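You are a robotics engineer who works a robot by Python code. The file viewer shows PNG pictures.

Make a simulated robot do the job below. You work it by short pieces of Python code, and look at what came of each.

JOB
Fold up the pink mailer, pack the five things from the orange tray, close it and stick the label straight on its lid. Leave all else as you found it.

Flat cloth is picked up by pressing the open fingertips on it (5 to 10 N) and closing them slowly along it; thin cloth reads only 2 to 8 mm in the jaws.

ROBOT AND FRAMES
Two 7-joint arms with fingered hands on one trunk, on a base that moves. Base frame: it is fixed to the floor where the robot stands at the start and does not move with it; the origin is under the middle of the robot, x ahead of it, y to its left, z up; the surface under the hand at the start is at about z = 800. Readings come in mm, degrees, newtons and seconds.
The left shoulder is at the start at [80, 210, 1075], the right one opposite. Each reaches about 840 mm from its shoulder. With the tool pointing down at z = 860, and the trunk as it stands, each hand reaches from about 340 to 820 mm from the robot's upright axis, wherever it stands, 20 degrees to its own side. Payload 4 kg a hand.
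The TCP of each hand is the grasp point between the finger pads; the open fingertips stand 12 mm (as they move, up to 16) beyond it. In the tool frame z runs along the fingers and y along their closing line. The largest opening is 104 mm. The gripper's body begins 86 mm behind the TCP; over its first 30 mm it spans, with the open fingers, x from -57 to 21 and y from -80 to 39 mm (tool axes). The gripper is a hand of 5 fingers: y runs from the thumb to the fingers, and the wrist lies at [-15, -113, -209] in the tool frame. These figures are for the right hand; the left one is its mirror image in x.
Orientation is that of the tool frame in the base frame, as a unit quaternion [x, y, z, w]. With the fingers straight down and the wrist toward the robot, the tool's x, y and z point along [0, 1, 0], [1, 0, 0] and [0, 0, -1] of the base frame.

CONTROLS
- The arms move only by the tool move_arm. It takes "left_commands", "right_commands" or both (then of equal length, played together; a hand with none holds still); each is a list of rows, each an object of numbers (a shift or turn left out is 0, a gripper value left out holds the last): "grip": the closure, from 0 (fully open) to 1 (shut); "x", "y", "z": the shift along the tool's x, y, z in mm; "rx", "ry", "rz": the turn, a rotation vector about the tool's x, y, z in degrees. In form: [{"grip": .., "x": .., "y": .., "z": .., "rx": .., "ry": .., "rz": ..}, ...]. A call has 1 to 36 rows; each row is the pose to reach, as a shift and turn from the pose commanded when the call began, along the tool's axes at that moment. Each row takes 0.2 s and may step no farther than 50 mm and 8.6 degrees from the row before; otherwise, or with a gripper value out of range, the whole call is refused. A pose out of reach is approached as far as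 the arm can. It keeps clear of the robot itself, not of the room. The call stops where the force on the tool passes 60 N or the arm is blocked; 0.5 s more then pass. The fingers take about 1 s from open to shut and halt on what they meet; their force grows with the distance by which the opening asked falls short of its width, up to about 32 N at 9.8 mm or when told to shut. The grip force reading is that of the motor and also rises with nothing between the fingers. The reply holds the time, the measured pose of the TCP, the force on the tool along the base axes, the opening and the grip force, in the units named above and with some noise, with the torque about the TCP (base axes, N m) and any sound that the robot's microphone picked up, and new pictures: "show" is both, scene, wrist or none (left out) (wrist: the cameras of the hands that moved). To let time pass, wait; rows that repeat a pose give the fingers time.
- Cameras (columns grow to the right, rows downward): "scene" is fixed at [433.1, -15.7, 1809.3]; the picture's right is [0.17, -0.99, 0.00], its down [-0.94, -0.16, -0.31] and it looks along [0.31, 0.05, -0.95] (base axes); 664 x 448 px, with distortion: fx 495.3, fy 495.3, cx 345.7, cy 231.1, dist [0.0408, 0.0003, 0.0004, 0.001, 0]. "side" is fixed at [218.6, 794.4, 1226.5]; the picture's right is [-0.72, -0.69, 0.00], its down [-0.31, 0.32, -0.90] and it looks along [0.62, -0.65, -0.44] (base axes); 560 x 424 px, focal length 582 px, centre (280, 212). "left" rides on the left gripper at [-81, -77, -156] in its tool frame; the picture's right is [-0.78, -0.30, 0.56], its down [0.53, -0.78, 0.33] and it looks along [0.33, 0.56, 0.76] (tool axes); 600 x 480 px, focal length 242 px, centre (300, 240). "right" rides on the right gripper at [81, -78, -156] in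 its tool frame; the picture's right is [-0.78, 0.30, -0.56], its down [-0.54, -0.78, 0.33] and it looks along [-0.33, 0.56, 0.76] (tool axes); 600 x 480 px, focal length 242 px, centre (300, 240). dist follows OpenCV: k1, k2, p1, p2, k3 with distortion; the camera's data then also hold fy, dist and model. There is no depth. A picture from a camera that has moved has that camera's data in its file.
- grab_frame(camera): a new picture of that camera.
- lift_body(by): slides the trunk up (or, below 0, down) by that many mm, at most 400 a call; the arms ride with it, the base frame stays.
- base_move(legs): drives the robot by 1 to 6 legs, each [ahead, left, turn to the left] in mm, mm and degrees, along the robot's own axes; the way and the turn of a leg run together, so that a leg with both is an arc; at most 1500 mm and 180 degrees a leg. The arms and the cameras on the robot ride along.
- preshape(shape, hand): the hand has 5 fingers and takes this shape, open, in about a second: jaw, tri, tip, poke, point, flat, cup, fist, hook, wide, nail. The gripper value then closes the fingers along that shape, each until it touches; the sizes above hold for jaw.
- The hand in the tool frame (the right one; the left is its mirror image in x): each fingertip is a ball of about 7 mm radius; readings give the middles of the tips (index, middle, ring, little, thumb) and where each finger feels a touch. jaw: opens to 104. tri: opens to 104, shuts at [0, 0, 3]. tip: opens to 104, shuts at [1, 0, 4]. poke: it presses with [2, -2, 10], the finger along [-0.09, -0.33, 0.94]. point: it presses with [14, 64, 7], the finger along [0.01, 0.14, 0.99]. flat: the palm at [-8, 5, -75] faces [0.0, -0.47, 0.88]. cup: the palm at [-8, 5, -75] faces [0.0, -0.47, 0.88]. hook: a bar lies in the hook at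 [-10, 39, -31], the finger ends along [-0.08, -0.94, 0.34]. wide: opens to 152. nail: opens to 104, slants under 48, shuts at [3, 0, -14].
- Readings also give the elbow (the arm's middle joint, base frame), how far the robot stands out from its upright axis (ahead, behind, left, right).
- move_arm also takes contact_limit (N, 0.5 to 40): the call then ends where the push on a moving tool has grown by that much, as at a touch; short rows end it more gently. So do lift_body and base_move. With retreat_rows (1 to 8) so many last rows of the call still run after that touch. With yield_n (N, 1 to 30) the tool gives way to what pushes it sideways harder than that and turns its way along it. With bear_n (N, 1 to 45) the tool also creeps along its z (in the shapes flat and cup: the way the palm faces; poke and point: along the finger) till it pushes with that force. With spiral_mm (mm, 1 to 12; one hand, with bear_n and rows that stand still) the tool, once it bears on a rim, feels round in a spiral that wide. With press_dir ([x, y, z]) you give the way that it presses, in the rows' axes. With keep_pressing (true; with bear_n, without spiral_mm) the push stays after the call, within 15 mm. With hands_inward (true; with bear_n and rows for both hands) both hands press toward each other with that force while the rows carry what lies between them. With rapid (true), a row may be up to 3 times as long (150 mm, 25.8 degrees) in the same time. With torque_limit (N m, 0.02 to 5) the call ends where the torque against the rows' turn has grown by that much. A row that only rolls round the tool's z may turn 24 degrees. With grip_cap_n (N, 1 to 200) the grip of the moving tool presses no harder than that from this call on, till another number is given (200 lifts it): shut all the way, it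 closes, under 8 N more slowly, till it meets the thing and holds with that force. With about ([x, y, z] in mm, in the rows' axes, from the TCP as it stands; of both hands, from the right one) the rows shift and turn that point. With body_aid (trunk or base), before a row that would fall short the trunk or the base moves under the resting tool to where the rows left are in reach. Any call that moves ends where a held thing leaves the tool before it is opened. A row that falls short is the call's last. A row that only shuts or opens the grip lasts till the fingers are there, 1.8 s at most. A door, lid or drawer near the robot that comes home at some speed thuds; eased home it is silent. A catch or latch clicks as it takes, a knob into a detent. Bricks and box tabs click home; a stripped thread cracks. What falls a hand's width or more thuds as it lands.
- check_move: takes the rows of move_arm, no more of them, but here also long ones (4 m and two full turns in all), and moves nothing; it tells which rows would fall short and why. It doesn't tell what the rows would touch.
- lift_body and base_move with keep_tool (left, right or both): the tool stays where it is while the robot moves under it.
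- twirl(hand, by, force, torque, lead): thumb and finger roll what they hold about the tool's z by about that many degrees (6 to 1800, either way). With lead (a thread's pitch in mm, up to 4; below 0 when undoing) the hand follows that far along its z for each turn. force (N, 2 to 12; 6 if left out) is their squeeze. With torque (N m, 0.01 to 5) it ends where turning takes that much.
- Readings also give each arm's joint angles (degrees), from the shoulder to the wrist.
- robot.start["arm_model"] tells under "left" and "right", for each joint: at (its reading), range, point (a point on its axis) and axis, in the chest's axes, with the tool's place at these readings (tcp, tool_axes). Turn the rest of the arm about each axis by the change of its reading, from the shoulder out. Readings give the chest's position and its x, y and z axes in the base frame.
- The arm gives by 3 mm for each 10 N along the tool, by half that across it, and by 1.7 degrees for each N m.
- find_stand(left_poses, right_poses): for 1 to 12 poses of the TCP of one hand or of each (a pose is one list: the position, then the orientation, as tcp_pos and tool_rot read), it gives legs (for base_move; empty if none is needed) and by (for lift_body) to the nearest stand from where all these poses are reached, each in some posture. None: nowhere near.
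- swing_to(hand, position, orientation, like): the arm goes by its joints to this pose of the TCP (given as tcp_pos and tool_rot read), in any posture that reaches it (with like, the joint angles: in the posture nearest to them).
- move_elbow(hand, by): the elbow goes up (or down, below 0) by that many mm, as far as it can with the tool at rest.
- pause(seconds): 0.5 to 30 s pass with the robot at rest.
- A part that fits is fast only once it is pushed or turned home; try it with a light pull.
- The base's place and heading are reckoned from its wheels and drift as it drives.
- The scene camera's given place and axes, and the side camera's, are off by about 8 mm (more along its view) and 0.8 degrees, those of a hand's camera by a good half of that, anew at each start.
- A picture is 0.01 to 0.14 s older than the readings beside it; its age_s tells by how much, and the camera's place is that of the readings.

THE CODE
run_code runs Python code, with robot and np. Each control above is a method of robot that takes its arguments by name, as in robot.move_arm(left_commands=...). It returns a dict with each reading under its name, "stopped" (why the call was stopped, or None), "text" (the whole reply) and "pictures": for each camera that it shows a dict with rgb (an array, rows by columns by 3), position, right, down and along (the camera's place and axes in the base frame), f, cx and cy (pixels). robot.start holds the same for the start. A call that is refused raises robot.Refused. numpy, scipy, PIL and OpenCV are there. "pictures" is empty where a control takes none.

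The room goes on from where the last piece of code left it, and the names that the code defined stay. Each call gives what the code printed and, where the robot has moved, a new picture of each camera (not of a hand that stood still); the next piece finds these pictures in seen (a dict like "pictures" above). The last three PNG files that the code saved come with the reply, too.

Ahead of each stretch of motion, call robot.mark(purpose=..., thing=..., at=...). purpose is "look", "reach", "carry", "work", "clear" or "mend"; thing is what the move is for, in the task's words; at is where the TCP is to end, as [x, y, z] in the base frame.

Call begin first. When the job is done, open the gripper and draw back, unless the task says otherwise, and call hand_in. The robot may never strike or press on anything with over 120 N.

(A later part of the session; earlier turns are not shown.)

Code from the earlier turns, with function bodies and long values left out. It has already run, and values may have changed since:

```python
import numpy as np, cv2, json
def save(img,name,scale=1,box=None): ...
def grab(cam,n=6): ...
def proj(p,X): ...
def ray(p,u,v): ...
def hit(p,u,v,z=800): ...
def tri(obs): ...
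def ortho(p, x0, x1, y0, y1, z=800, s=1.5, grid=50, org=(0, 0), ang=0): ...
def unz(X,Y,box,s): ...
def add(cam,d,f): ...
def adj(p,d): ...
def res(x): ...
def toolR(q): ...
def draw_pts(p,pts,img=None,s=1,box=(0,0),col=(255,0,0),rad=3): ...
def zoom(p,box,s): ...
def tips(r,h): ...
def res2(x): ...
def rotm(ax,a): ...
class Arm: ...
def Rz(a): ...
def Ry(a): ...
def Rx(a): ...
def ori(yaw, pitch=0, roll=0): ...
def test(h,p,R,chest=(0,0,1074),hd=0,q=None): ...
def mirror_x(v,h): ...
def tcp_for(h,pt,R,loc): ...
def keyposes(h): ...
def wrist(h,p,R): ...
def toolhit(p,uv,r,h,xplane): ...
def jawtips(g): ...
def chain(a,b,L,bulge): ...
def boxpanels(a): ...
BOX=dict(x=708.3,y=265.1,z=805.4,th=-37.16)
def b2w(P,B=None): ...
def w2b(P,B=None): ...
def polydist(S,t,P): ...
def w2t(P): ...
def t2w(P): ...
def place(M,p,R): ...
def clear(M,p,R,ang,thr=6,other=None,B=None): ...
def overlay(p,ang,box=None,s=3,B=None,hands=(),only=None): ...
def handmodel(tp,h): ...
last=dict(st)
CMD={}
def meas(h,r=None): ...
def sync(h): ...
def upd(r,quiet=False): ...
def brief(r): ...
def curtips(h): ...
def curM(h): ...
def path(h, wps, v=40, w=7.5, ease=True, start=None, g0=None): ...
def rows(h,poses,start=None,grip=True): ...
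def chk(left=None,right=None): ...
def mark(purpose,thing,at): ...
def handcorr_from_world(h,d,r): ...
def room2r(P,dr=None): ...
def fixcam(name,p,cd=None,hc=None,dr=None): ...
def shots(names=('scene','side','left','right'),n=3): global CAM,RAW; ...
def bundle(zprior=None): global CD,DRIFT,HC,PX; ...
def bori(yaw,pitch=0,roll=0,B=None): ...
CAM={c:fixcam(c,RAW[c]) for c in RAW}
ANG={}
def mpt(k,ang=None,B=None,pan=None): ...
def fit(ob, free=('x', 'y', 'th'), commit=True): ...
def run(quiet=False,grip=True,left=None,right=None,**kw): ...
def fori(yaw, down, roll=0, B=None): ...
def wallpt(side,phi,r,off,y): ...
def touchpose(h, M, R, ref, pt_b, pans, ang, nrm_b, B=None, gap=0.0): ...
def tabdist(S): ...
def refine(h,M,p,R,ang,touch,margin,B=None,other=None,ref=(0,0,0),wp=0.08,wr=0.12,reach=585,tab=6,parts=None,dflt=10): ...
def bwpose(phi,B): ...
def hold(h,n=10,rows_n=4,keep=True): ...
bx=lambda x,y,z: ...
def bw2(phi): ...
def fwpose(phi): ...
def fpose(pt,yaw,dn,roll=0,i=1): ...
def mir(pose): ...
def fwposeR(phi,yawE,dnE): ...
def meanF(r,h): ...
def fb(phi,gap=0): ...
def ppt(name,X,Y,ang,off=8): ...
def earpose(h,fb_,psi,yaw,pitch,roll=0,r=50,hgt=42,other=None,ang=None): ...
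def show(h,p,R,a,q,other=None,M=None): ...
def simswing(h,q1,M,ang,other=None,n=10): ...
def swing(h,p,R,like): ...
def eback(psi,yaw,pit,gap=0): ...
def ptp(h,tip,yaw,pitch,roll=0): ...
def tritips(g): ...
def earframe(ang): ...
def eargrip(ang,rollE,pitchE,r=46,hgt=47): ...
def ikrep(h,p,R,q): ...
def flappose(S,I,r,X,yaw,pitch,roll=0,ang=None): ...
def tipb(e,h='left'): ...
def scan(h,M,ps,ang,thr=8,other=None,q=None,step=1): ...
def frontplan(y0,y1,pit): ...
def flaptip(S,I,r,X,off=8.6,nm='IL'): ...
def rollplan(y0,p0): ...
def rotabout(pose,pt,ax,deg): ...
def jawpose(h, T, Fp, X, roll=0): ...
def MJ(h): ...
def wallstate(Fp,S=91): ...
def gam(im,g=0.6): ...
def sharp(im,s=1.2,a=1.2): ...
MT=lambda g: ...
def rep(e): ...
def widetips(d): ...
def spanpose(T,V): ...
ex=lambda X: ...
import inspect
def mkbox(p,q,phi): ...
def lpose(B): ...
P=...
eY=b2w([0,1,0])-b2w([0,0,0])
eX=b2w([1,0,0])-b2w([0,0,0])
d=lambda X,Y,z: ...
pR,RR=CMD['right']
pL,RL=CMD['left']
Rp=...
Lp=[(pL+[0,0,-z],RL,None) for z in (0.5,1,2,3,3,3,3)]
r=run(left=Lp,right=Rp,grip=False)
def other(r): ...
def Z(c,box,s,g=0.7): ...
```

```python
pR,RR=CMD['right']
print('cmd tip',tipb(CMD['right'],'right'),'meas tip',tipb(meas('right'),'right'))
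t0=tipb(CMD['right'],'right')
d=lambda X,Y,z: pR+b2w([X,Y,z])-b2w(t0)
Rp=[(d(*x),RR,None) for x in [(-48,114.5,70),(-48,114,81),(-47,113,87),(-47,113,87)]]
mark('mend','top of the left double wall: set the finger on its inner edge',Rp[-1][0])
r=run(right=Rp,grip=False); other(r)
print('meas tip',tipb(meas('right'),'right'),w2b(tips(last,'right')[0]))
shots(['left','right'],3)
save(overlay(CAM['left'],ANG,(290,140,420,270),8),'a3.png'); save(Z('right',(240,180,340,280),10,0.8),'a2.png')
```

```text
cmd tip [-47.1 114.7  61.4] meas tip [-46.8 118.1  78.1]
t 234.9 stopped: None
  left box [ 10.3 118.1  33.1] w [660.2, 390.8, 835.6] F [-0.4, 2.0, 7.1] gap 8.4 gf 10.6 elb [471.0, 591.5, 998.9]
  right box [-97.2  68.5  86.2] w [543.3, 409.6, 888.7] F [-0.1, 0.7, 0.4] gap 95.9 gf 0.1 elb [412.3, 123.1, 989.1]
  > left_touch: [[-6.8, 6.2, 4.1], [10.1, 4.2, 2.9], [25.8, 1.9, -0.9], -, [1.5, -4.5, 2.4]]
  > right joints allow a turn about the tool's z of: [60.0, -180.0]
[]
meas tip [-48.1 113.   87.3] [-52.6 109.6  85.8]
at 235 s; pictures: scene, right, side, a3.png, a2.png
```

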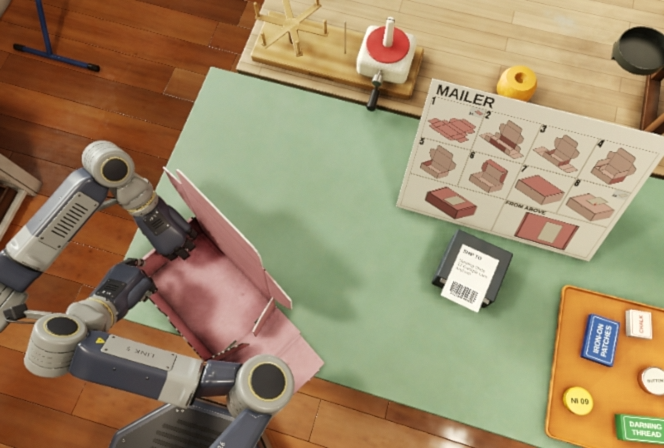

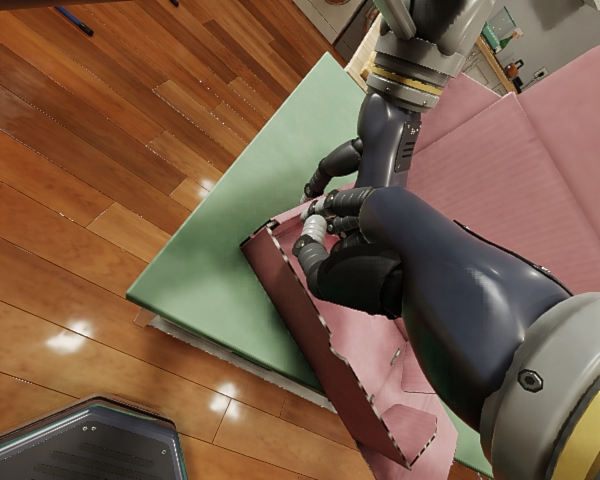

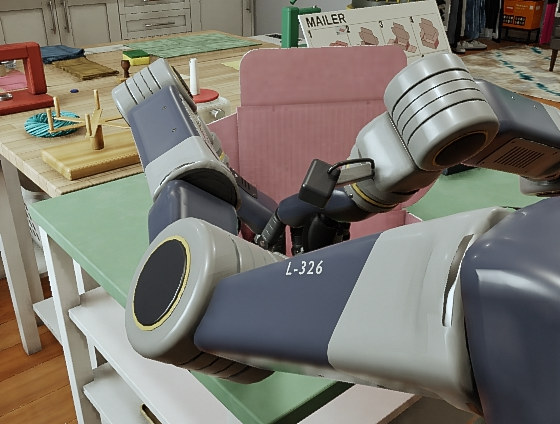

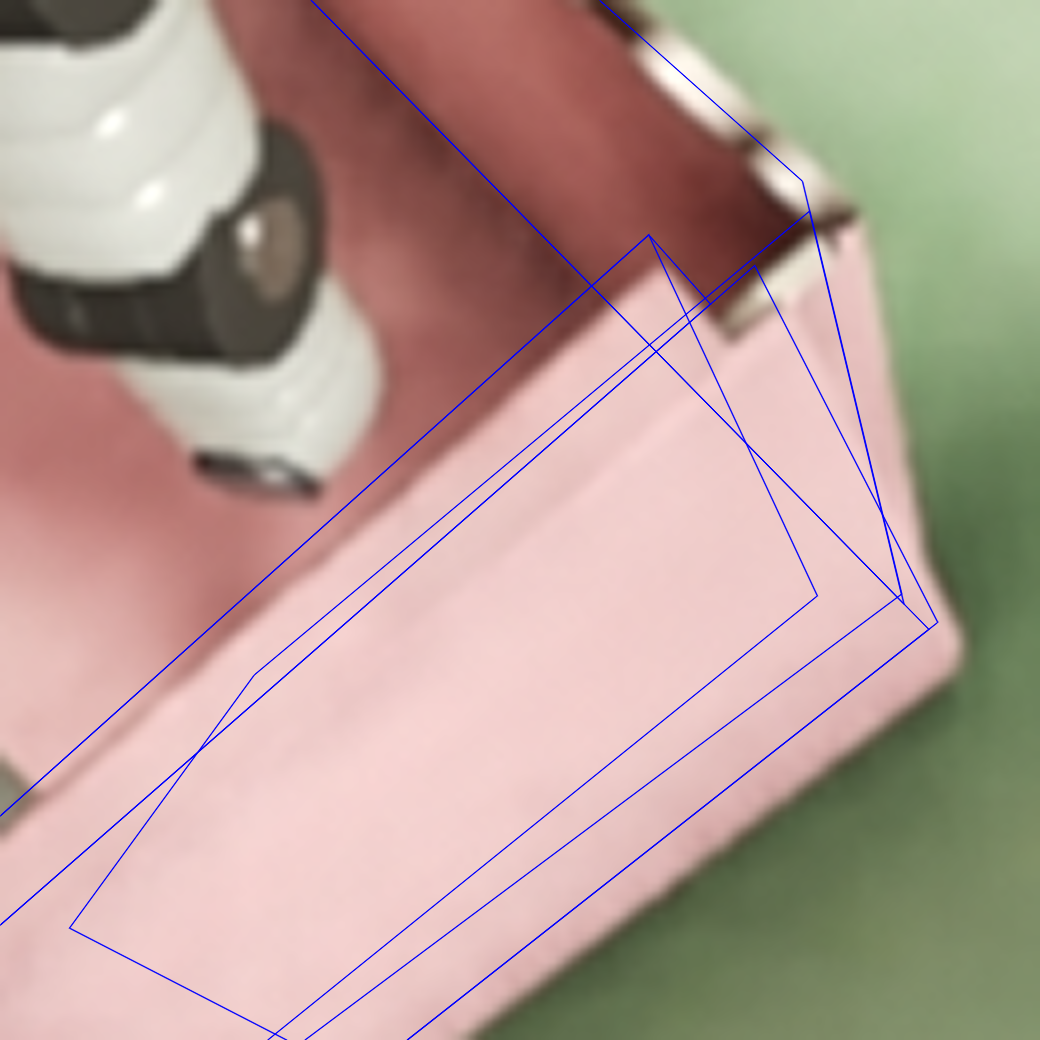

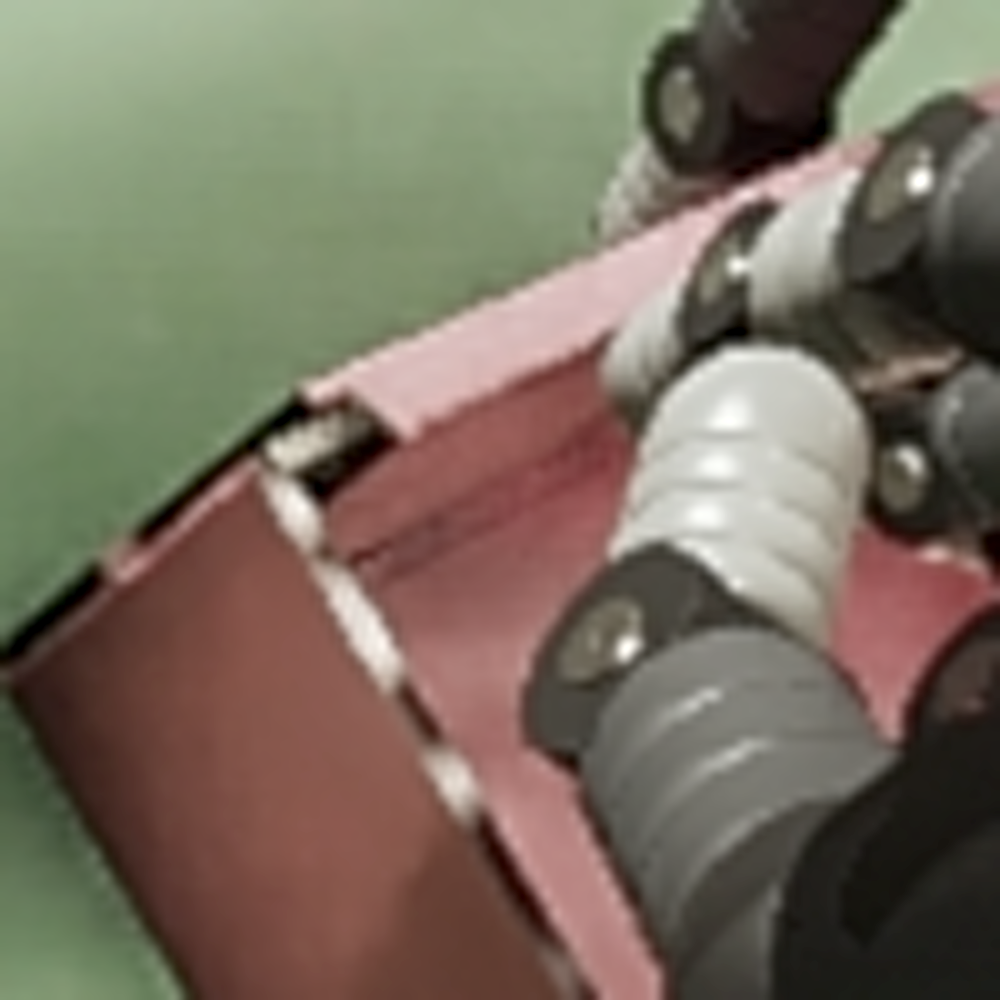

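```python
upd(robot.pause(seconds=0.7),True)
print(last['right_fingertips'][0], w2b(tips(last,'right')[0]), last['right_finger_gap'])
shots(['left','right'],2)
tipR=tips(last,'right')[0]
im=overlay(CAM['left'],ANG,(290,140,420,270),8); u=(proj(CAM['left'],tipR)-[290,140]+0.5)*8
cv2.circle(im,tuple(int(x) for x in u),5,(255,0,0),-1); save(im,'a3.png')
# spine's inner front corner from both hand cameras
P=tri([(CAM['left'],unz(660,268,(290,140,420,270),8)),(CAM['right'],unz(405,437,(240,180,340,280),10))]); print(P)
```

```text
[14.0, 63.3, 0.5] [-49.3 112.3  86. ] 0.4
Traceback (most recent call last):
  File "code137", line 8, in <module>
    P=tri([(CAM['left'],unz(660,268,(290,140,420,270),8)),(CAM['right'],unz(405,437,(240,180,340,280),10))]); print(P)
  File "code3", line 24, in tri
    for p,u,v in obs:
        ^^^^^
ValueError: not enough values to unpack (expected 3, got 2)
at 236 s; pictures: scene, right, side, a3.png
```

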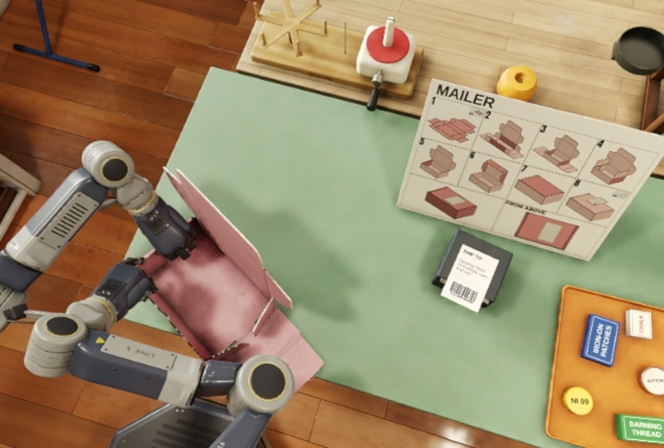

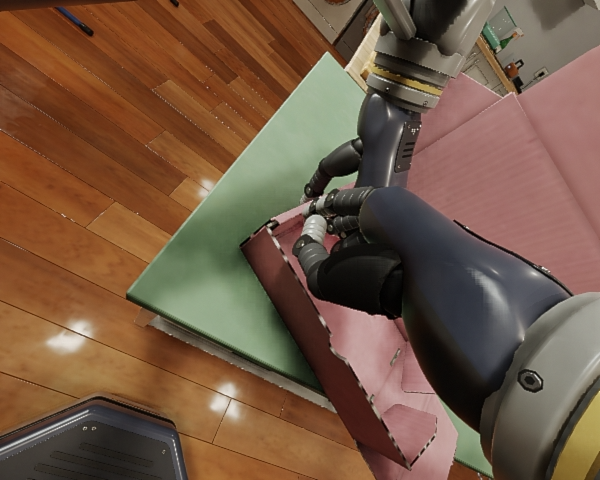

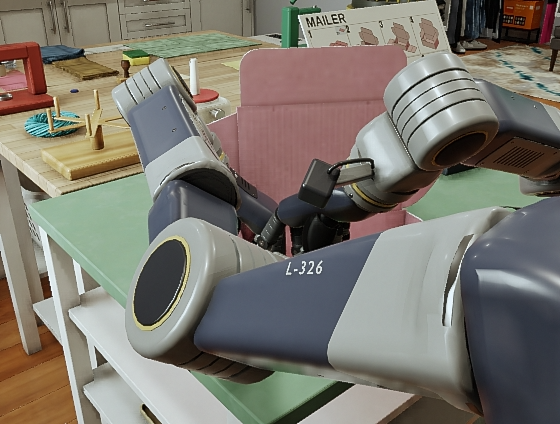

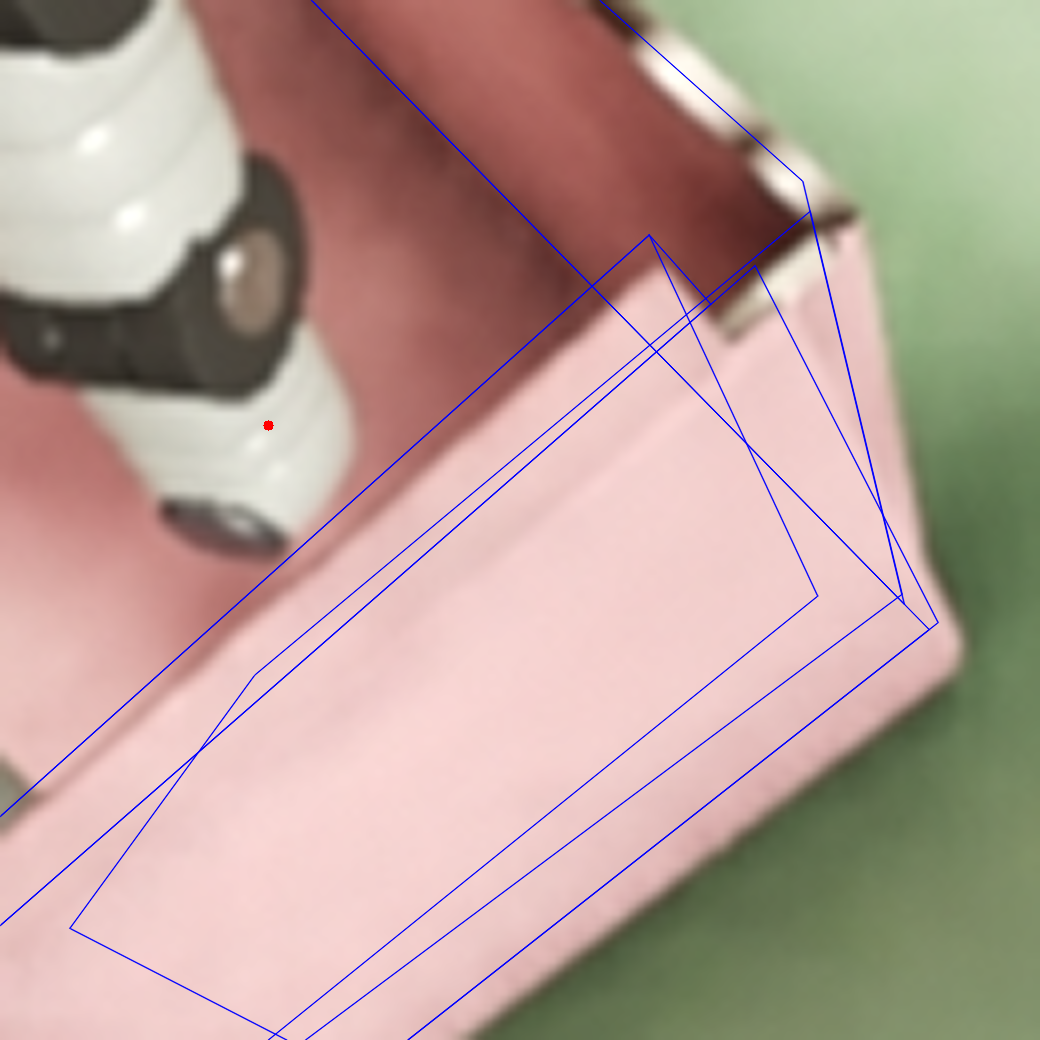

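```python
def tri2(a,b):
    out=tri([(CAM[c],*unz(u,v,bx,s)) for c,u,v,bx,s in (a,b)])
    return out
bl=(290,140,420,270); br=(240,180,340,280)
for nm,a,b in [('spine inner',(660,268),(405,437)),('side top',(787,312),(303,400)),('fL',(860,215),(262,460))]:
    o=tri2(('left',*a,bl,8),('right',*b,br,10)); print(nm,w2b(o[0] if isinstance(o,tuple) else o),o[1:] if isinstance(o,tuple) else '')
```

```text
spine inner [-74.3 115.3  74.3] ([array([-2. , -0.4]), array([-1.2, -0.4])],)
side top [-78.4 122.3  70.6] ([array([-1.6, -0.3]), array([-1. , -0.3])],)
fL [-85.5 119.7  70.4] ([array([-2.8, -0.5]), array([-1.6, -0.6])],)
at 236 s; pictures: none, as the robot has not moved
```

```python
pR,RR=CMD['right']; t0=tipb(CMD['right'],'right')
d=lambda X,Y,z: pR+b2w([X,Y,z])-b2w(t0)
Rp=[(d(*x),RR,None) for x in [(-47,114.6,84),(-47,114.3,78),(-47.3,113.4,71),(-47.7,112.5,64),(-48,111.7,58),(-48.3,111,53),(-48.3,111,53),(-48.3,111,53)]]
mark('work','top of the left double wall: press it down till the tabs click',Rp[-1][0])
r=run(right=Rp,grip=False); other(r)
print('meas tip',tipb(meas('right'),'right'),w2b(tips(last,'right')[0]))
shots(['left','right','scene'],3)
save(overlay(CAM['left'],ANG,(290,140,420,270),8),'a3.png'); save(Z('right',(240,180,340,280),10,0.8),'a2.png')
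```

```text
t 237.6 stopped: None
  left box [  8.3 119.8  32.4] w [659.5, 393.3, 834.9] F [5.7, 4.0, 4.1] gap 8.8 gf 11.6 elb [468.8, 591.3, 1001.8]
  right box [-100.6   70.9   66.8] w [541.8, 413.5, 869.3] F [-8.3, 3.0, 27.3] gap 0.4 gf 0.1 elb [401.9, 112.0, 979.0]
  > left_mean force: [6.28, 4.82, 4.6]
  > left_touch: [[-5.9, 4.1, 3.3], -, -, -, [0.8, -7.0, 1.3]]
  > right_mean force: [-8.49, 2.82, 25.33]
  > right_touch: [[19.7, 77.9, -0.9], -, -, -, -]
  > right joints allow a turn about the tool's z of: [60.0, -170.0]
[]
meas tip [-52.6 116.1  73.6] [-48.7 122.2  78.3]
at 238 s; pictures: scene, right, side, a3.png, a2.png
```

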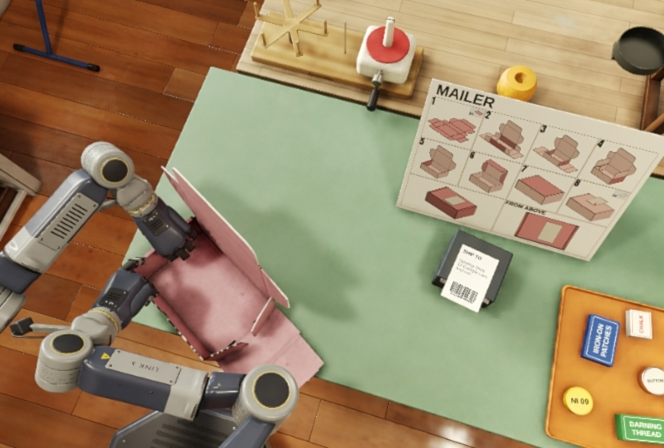

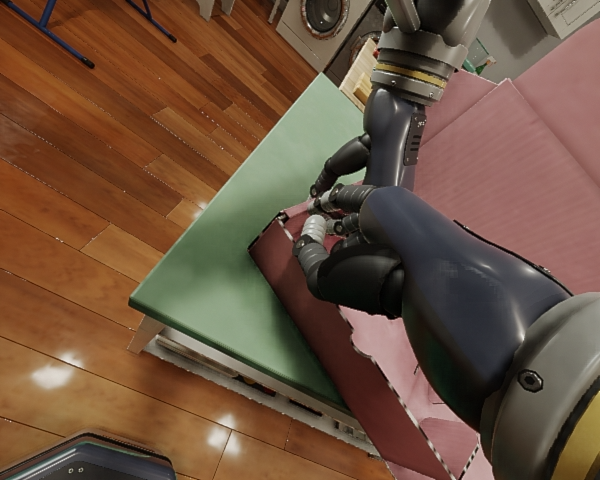

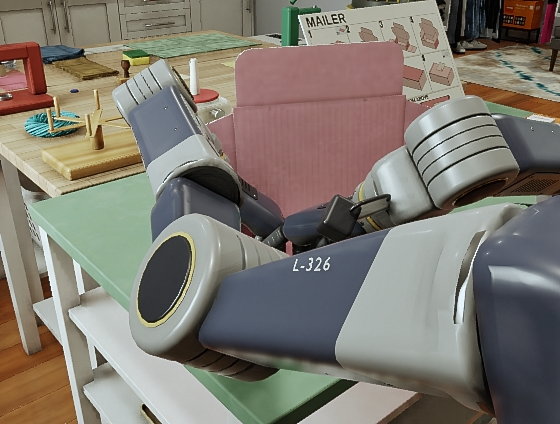

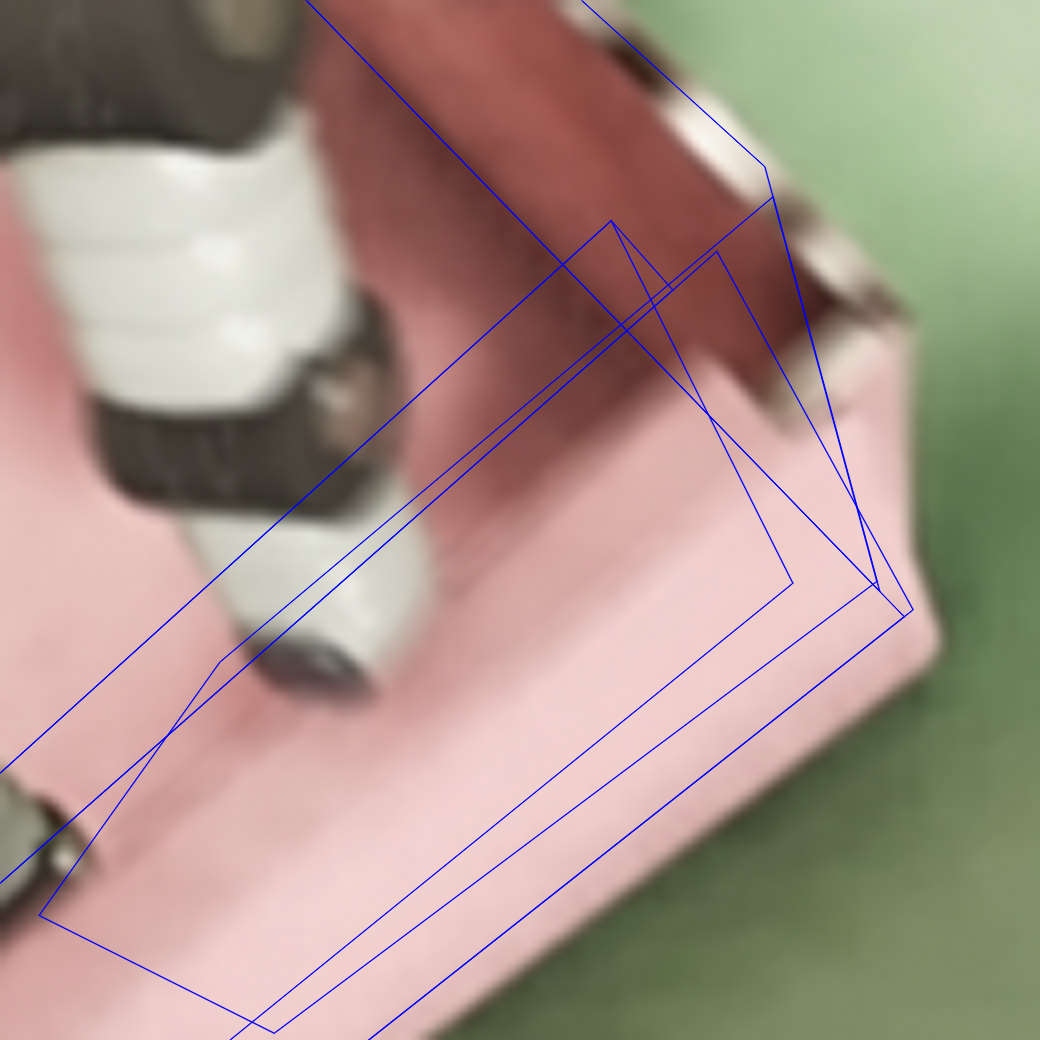

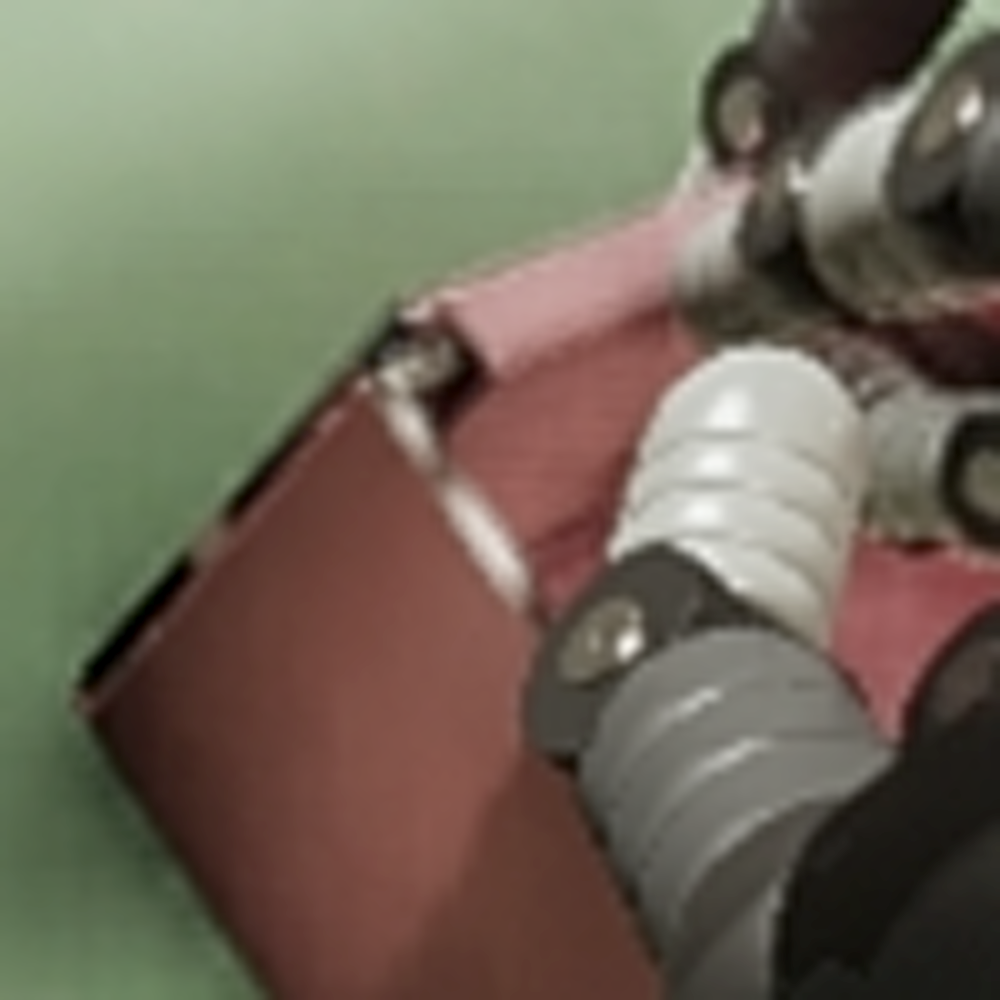

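```python
pR,RR=CMD['right']; t0=tipb(CMD['right'],'right')
d=lambda X,Y,z: pR+b2w([X,Y,z])-b2w(t0)
Rp=[(d(*x),RR,None) for x in [(-49,110,68),(-50,108,88),(-52,95,100),(-54,65,104),(-54,35,104),(-54,20,104)]]
mark('mend','left double wall: lift the finger off and see why the tabs do not drop',Rp[-1][0])
r=run(right=Rp,grip=False); other(r)
shots(['left','right','scene'],4)
print('left tips',np.round([w2b(t) for t in tips(last,'left')],1))
for P in ([-41,114.6,0],[41,114.6,0]): print(proj(CAM['right'],b2w(P)))
```

```text
t 240.3 stopped: None
  left box [  8.2 118.5  33. ] w [658.7, 392.3, 835.5] F [0.1, 1.7, 5.0] gap 7.1 gf 11.0 elb [465.6, 593.4, 1001.7]
  right box [-103.2  -24.4  101.3] w [486.5, 335.8, 903.8] F [0.6, 0.6, -0.5] gap 95.9 gf 0.0 elb [397.6, 48.8, 1006.9]
  > left_touch: [[-6.5, 5.8, 3.8], [10.1, 4.3, 3.2], -, -, [1.8, -4.4, 2.4]]
  > right joints allow a turn about the tool's z of: [90.0, -250.0]
[]
left tips [[  1.4 109.   27.8]
 [ 17.1 107.7  28.4]
 [ 33.8 106.2  33.2]
 [ 49.8 103.4  43.7]
 [  9.7 128.7  31.5]]
[227.2 176.4]
[274.6 163.3]
at 240 s; pictures: scene, right, side
```

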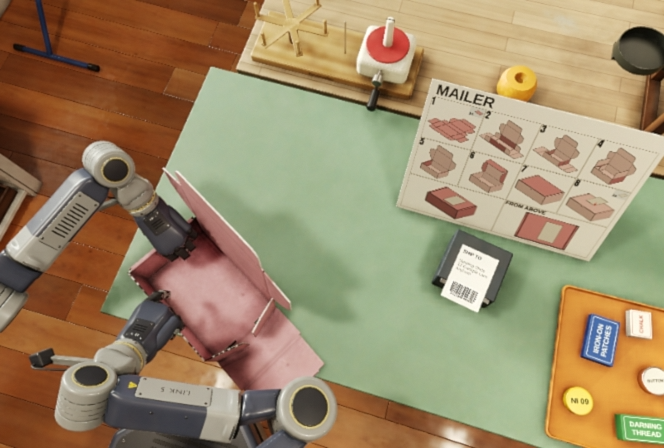

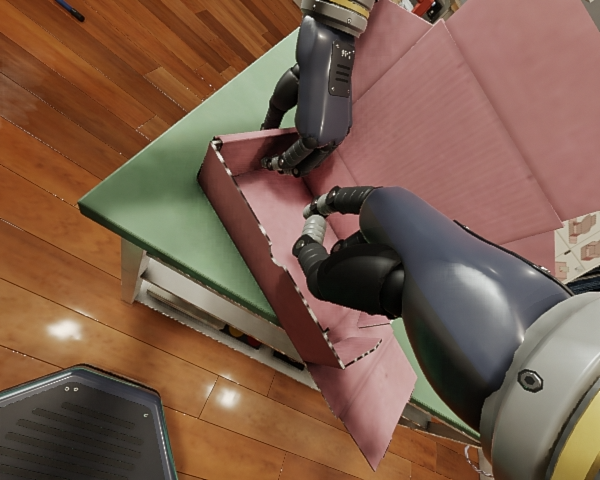

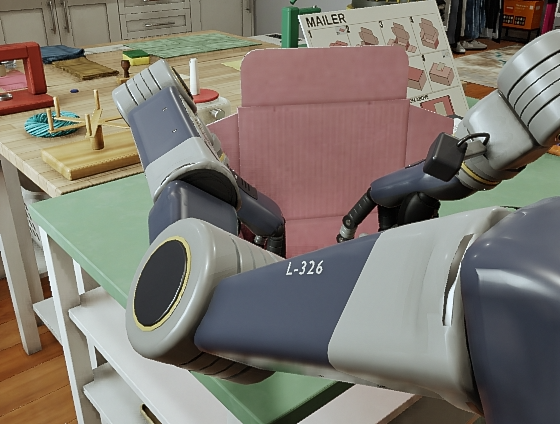

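```python
shots(['left','right','scene'],10)
save(Z('scene',(120,235,190,305),14,0.6),'a1.png')
save(Z('right',(190,115,310,205),9,0.55),'a2.png')
save(overlay(CAM['left'],ANG,(250,130,430,310),6),'a3.png')
```

```text
at 240 s; pictures: a1.png, a2.png, a3.png
```

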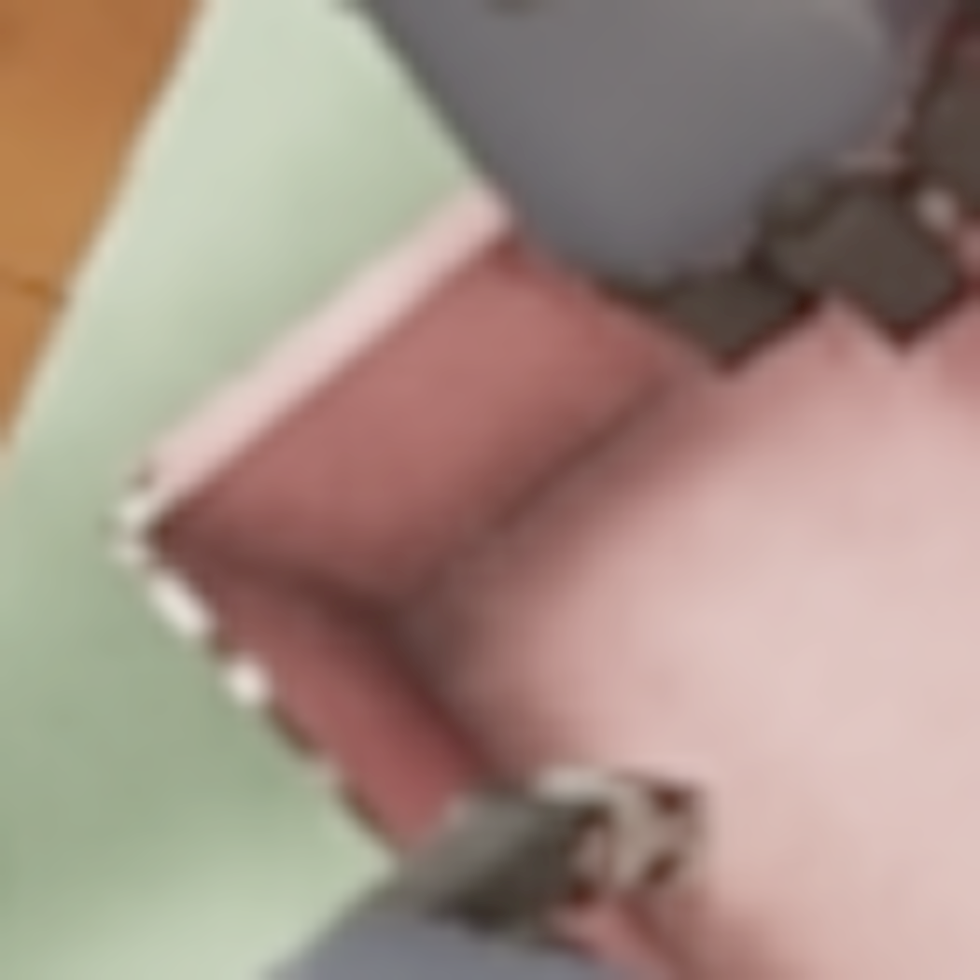

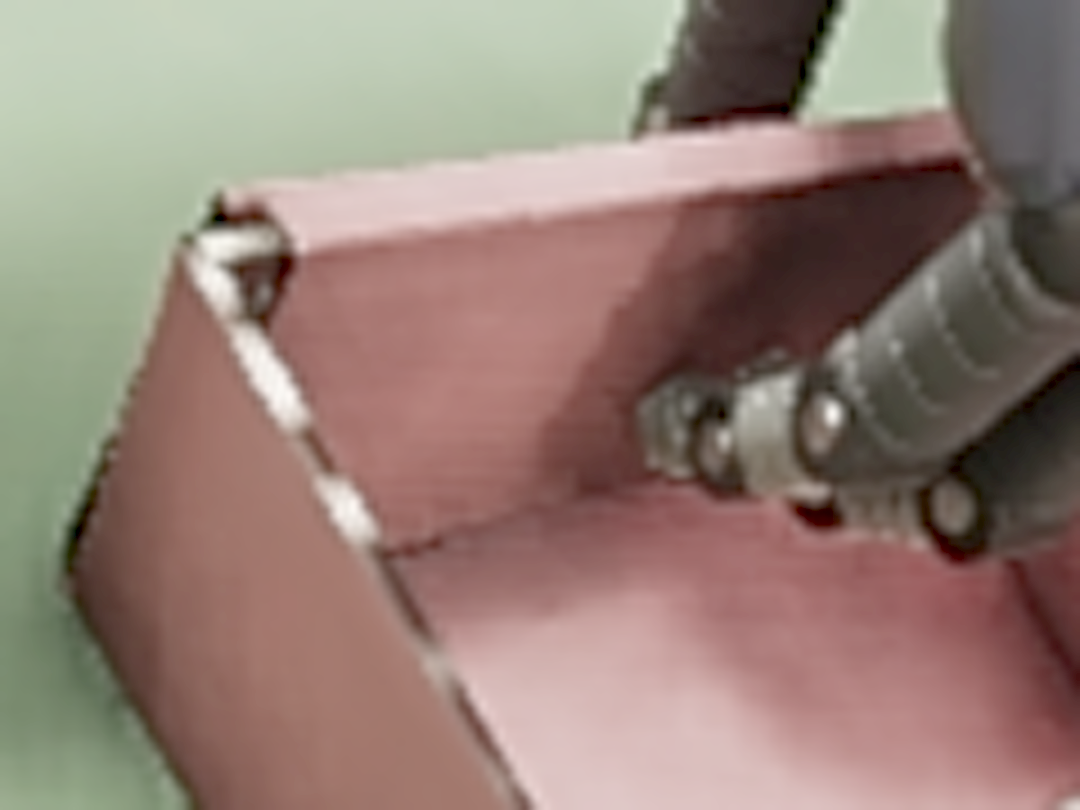

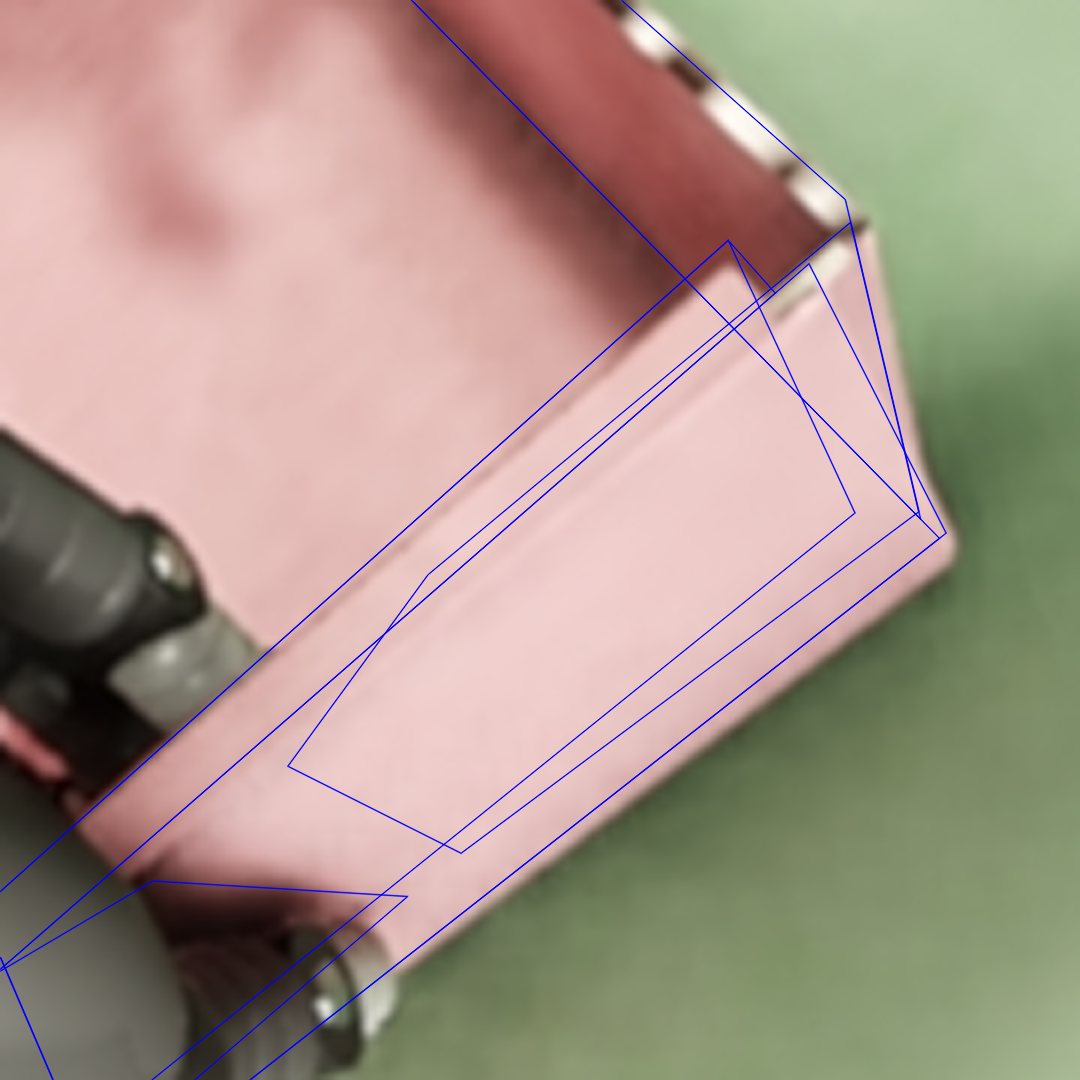

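```python
bl=(250,130,430,310); br=(190,115,310,205)
for nm,a,b in [('spine inner',(727,266),(298,252)),('spine outer front',(775,318),(258,188)),('side top',(822,297),(222,190)),('fL',(872,228),(190,245)),('aLF',(957,552),(68,560))]:
    o=tri2(('left',*a,bl,6),('right',*b,br,9)); print(nm,w2b(o[0]),np.round(o[1],1).tolist())
for u in [(390,555),(450,537),(520,515),(600,492),(650,480)]:
    print(u,w2b(hit(CAM['right'],*unz(*u,br,9),BOX['z'])))
bs=(120,235,190,305)
for u in [(500,525),(580,460),(660,395),(400,610)]:
    print(u,w2b(hit(CAM['scene'],*unz(*u,bs,14),BOX['z'])))
print(r['text'])
```

```text
spine inner [-74.5 114.7  72.6] [[0.1, -0.0], [0.0, -0.0]]
spine outer front [-74.4 122.1  72.6] [[0.6, -0.1], [0.3, 0.1]]
side top [-78.1 123.   72. ] [[0.0, -0.0], [-0.0, -0.0]]
fL [-84.5 119.4  70.1] [[-2.0, 0.2], [-1.2, -0.3]]
aLF [-77.5 123.9   0.8] [[-1.7, 0.1], [-1.1, -0.3]]
(390, 555) [-33.6 112.8   0. ]
(450, 537) [-23.2 113.    0. ]
(520, 515) [-10.3 113.3   0. ]
(600, 492) [  5.1 113.4   0. ]
(650, 480) [ 15.  113.1   0. ]
(500, 525) [-53.2 113.   -0. ]
(580, 460) [-38.5 112.3   0. ]
(660, 395) [-23.8 111.7   0. ]
(400, 610) [-71.8 113.4   0. ]
time: 240.3
left_tcp_pos: [658.7, 392.3, 835.5]
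left_tool_rot: [0.935, -0.35, 0.021, -0.054]
left_force: [0.1, 1.7, 5.0]
left_ft_torque: [-0.01, -0.03, -0.03]
left_finger_gap: 7.1
left_grasp_force: 11.0
left_shape: jaw
left_fingertips: [[-5.6, 10.8, 4.0], [10.2, 10.1, 3.5], [26.9, 8.9, -1.2], [43.2, 8.5, -11.7], [0.2, -10.1, 2.7]]
left_touch: [[-6.5, 5.8, 3.8], [10.1, 4.3, 3.2], -, -, [1.8, -4.4, 2.4]]
left_joint angles: [1.0, 68.9, -39.6, 36.0, 67.2, -103.5, -98.6]
left_elbow: [465.6, 593.4, 1001.7]
right_tcp_pos: [486.5, 335.8, 903.8]
right_tool_rot: [0.73, 0.683, 0.0, 0.002]
right_force: [0.6, 0.6, -0.5]
right_ft_torque: [0.02, 0.01, 0.01]
right_finger_gap: 95.9
right_grasp_force: 0.0
right_shape: point
right_fingertips: [[13.8, 62.7, -0.6], [-9.5, -6.7, -56.7], [-24.9, -10.0, -62.9], [-37.0, -10.2, -66.7], [17.8, 30.9, -26.9]]
right_joint angles: [19.6, 68.1, -79.7, 121.0, 36.0, -108.5, 81.8]
right_elbow: [397.6, 48.8, 1006.9]
right joints allow a turn about the tool's z of: [90.0, -250.0]
trunk travel left (down, up): [-500.0, 340.0]
robot x, y, heading: [96.6, 402.5, -5.6]
stands out: [682.0, 270.0, 301.0, 388.0]
chest position: [95.5, 400.4, 1124.6]
chest axes: [[0.9951, -0.0988, -0.0025], [0.0988, 0.9951, -0.0001], [0.0025, -0.0002, 1.0]]
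at 240 s; pictures: none, as the robot has not moved
```

```python
g=robot.grab_frame(camera='left'); print({k:(v if k!='pictures' else '') for k,v in g.items()})
sync('left'); pL,RL=CMD['left']
mark('clear','left double wall of the mailer',pL+[0,0,3])
Lp=[(pL-eY*a+[0,0,z],RL,g) for a,z,g in ((0,0,0.9),(1,0,0.82),(3,0,0.74),(5,1,0.66),(6,2,0.62))]
r=run(left=Lp); other(r)
print('left tips',np.round([w2b(t) for t in tips(last,'left')],1))
shots(['left','right','scene'],4)
save(Z('right',(190,115,310,205),9,0.55),'a2.png'); save(Z('scene',(120,215,210,305),11,0.6),'a1.png')
```

```text
{'stopped': None, 'text': 'taken', 'taken': '', 'pictures': ''}
t 242.3 stopped: None
  left box [  8.9 112.   31.8] w [655.6, 386.5, 834.3] F [0.0, 0.7, 0.2] gap 38.4 gf 0.0 elb [467.1, 590.7, 999.5]
  right box [-102.8  -24.4  101.1] w [486.8, 335.6, 903.6] F [-0.1, 0.6, 0.3] gap 95.9 gf 0.0 elb [397.6, 48.8, 1006.9]
  > left joints allow a turn about the tool's z of: [30.0, -130.0]
[]
left tips [[  0.   87.1  24.4]
 [ 16.9  85.6  24.1]
 [ 32.5  80.9  28.8]
 [ 47.7  76.   41.1]
 [ 13.5 139.8  32.1]]
at 242 s; pictures: scene, left, side, a2.png, a1.png
```

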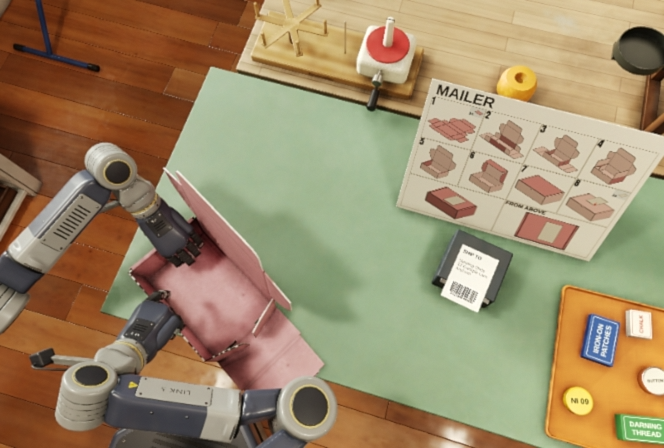

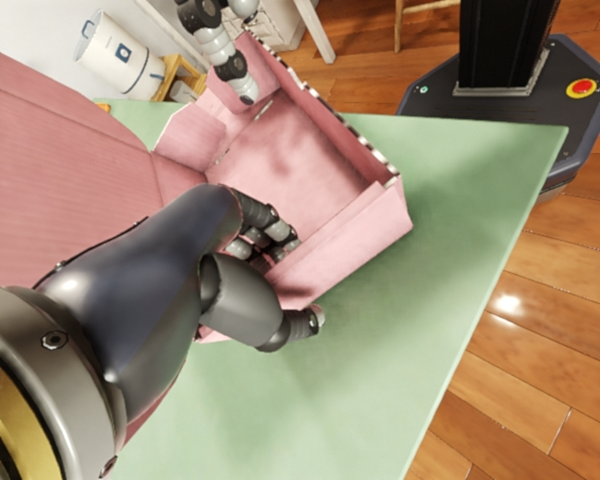

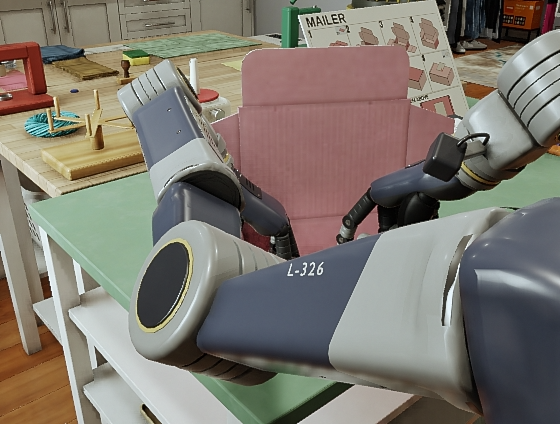

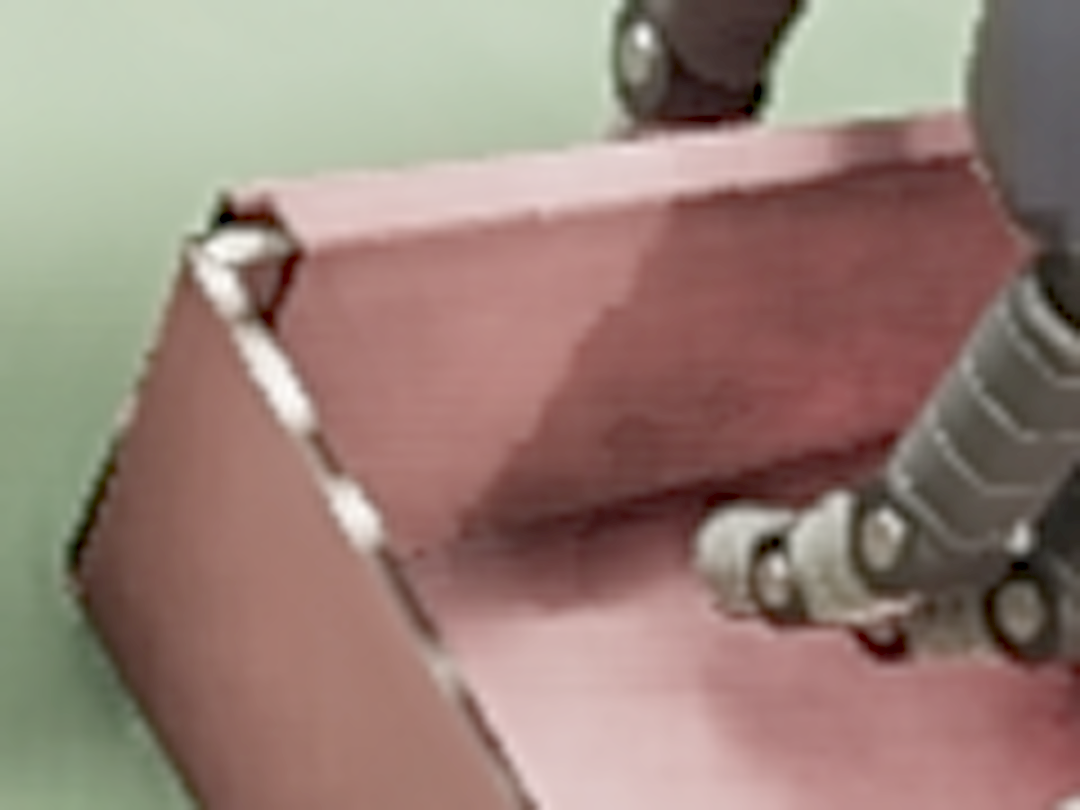

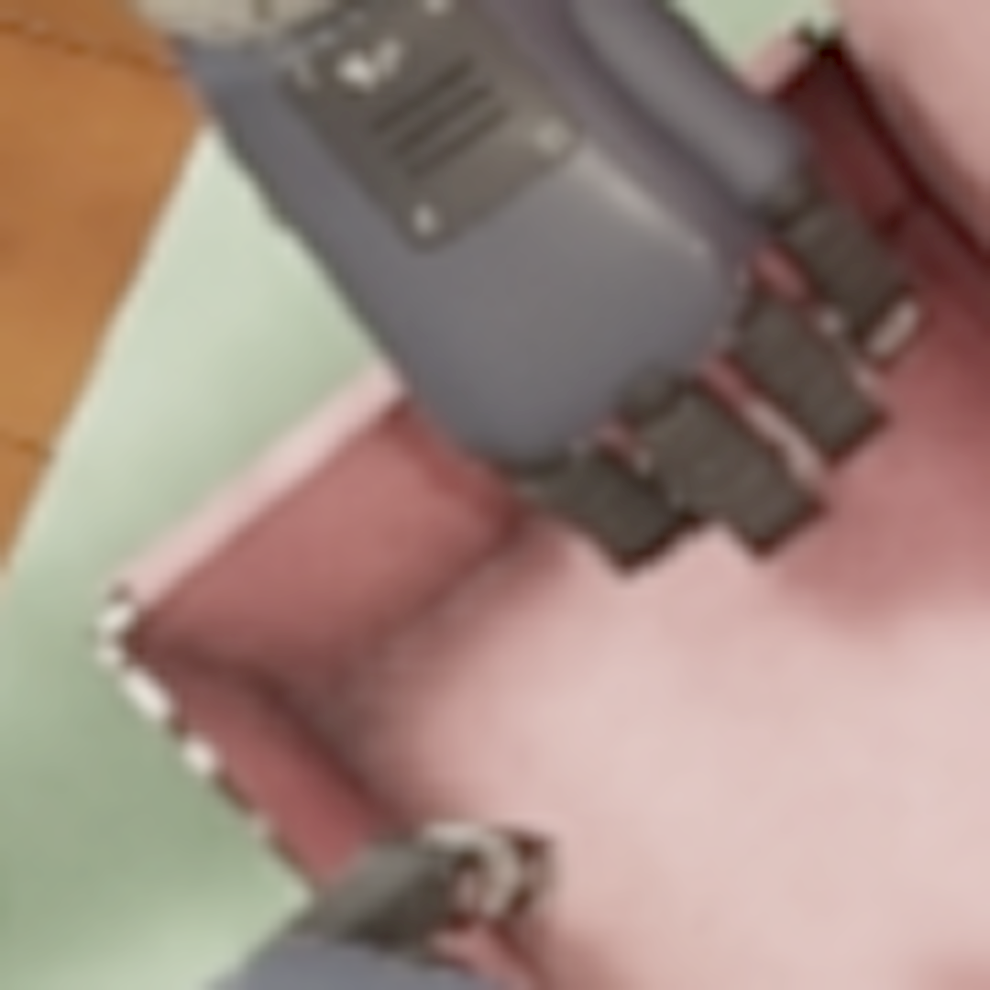

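```python
print([k for k in last if not k.startswith(('left_','right_'))])
print([k for k in dir(robot) if not k.startswith('_')])
print({k:type(v) for k,v in seen['scene'].items()})
shots(['left','right','scene'],6)
save(Z('left',(250,130,430,310),6,1.6),'a3.png')
save(overlay(CAM['scene'],ANG,(120,150,340,420),4),'a1.png')
save(overlay(CAM['right'],ANG,(180,100,440,480),3),'a2.png')
```

```text
['stopped', 'text', 'time', 'trunk travel left (down, up)', 'robot x, y, heading', 'stands out', 'chest position', 'chest axes', 'pictures', 'arm_model', "right joints allow a turn about the tool's z of", 'stopped in row 8 (right hand)', "left joints allow a turn about the tool's z of", 'left hand out of reach, approached as far as the arm can', 'stopped in row 9 (left hand)', 'stopped in row 4 (left hand)', 'stopped in row 8 (left hand)', 'stopped in row 6 (left hand)', 'stopped in row 4 (right hand)']
['Refused', 'start']
{'position': <class 'numpy.ndarray'>, 'right': <class 'numpy.ndarray'>, 'down': <class 'numpy.ndarray'>, 'along': <class 'numpy.ndarray'>, 'f': <class 'float'>, 'cx': <class 'float'>, 'cy': <class 'float'>, 'fy': <class 'float'>, 'dist': <class 'numpy.ndarray'>, 'model': <class 'str'>, 'age_s': <class 'float'>, 'rgb': <class 'numpy.ndarray'>}
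at 242 s; pictures: a3.png, a1.png, a2.png
```

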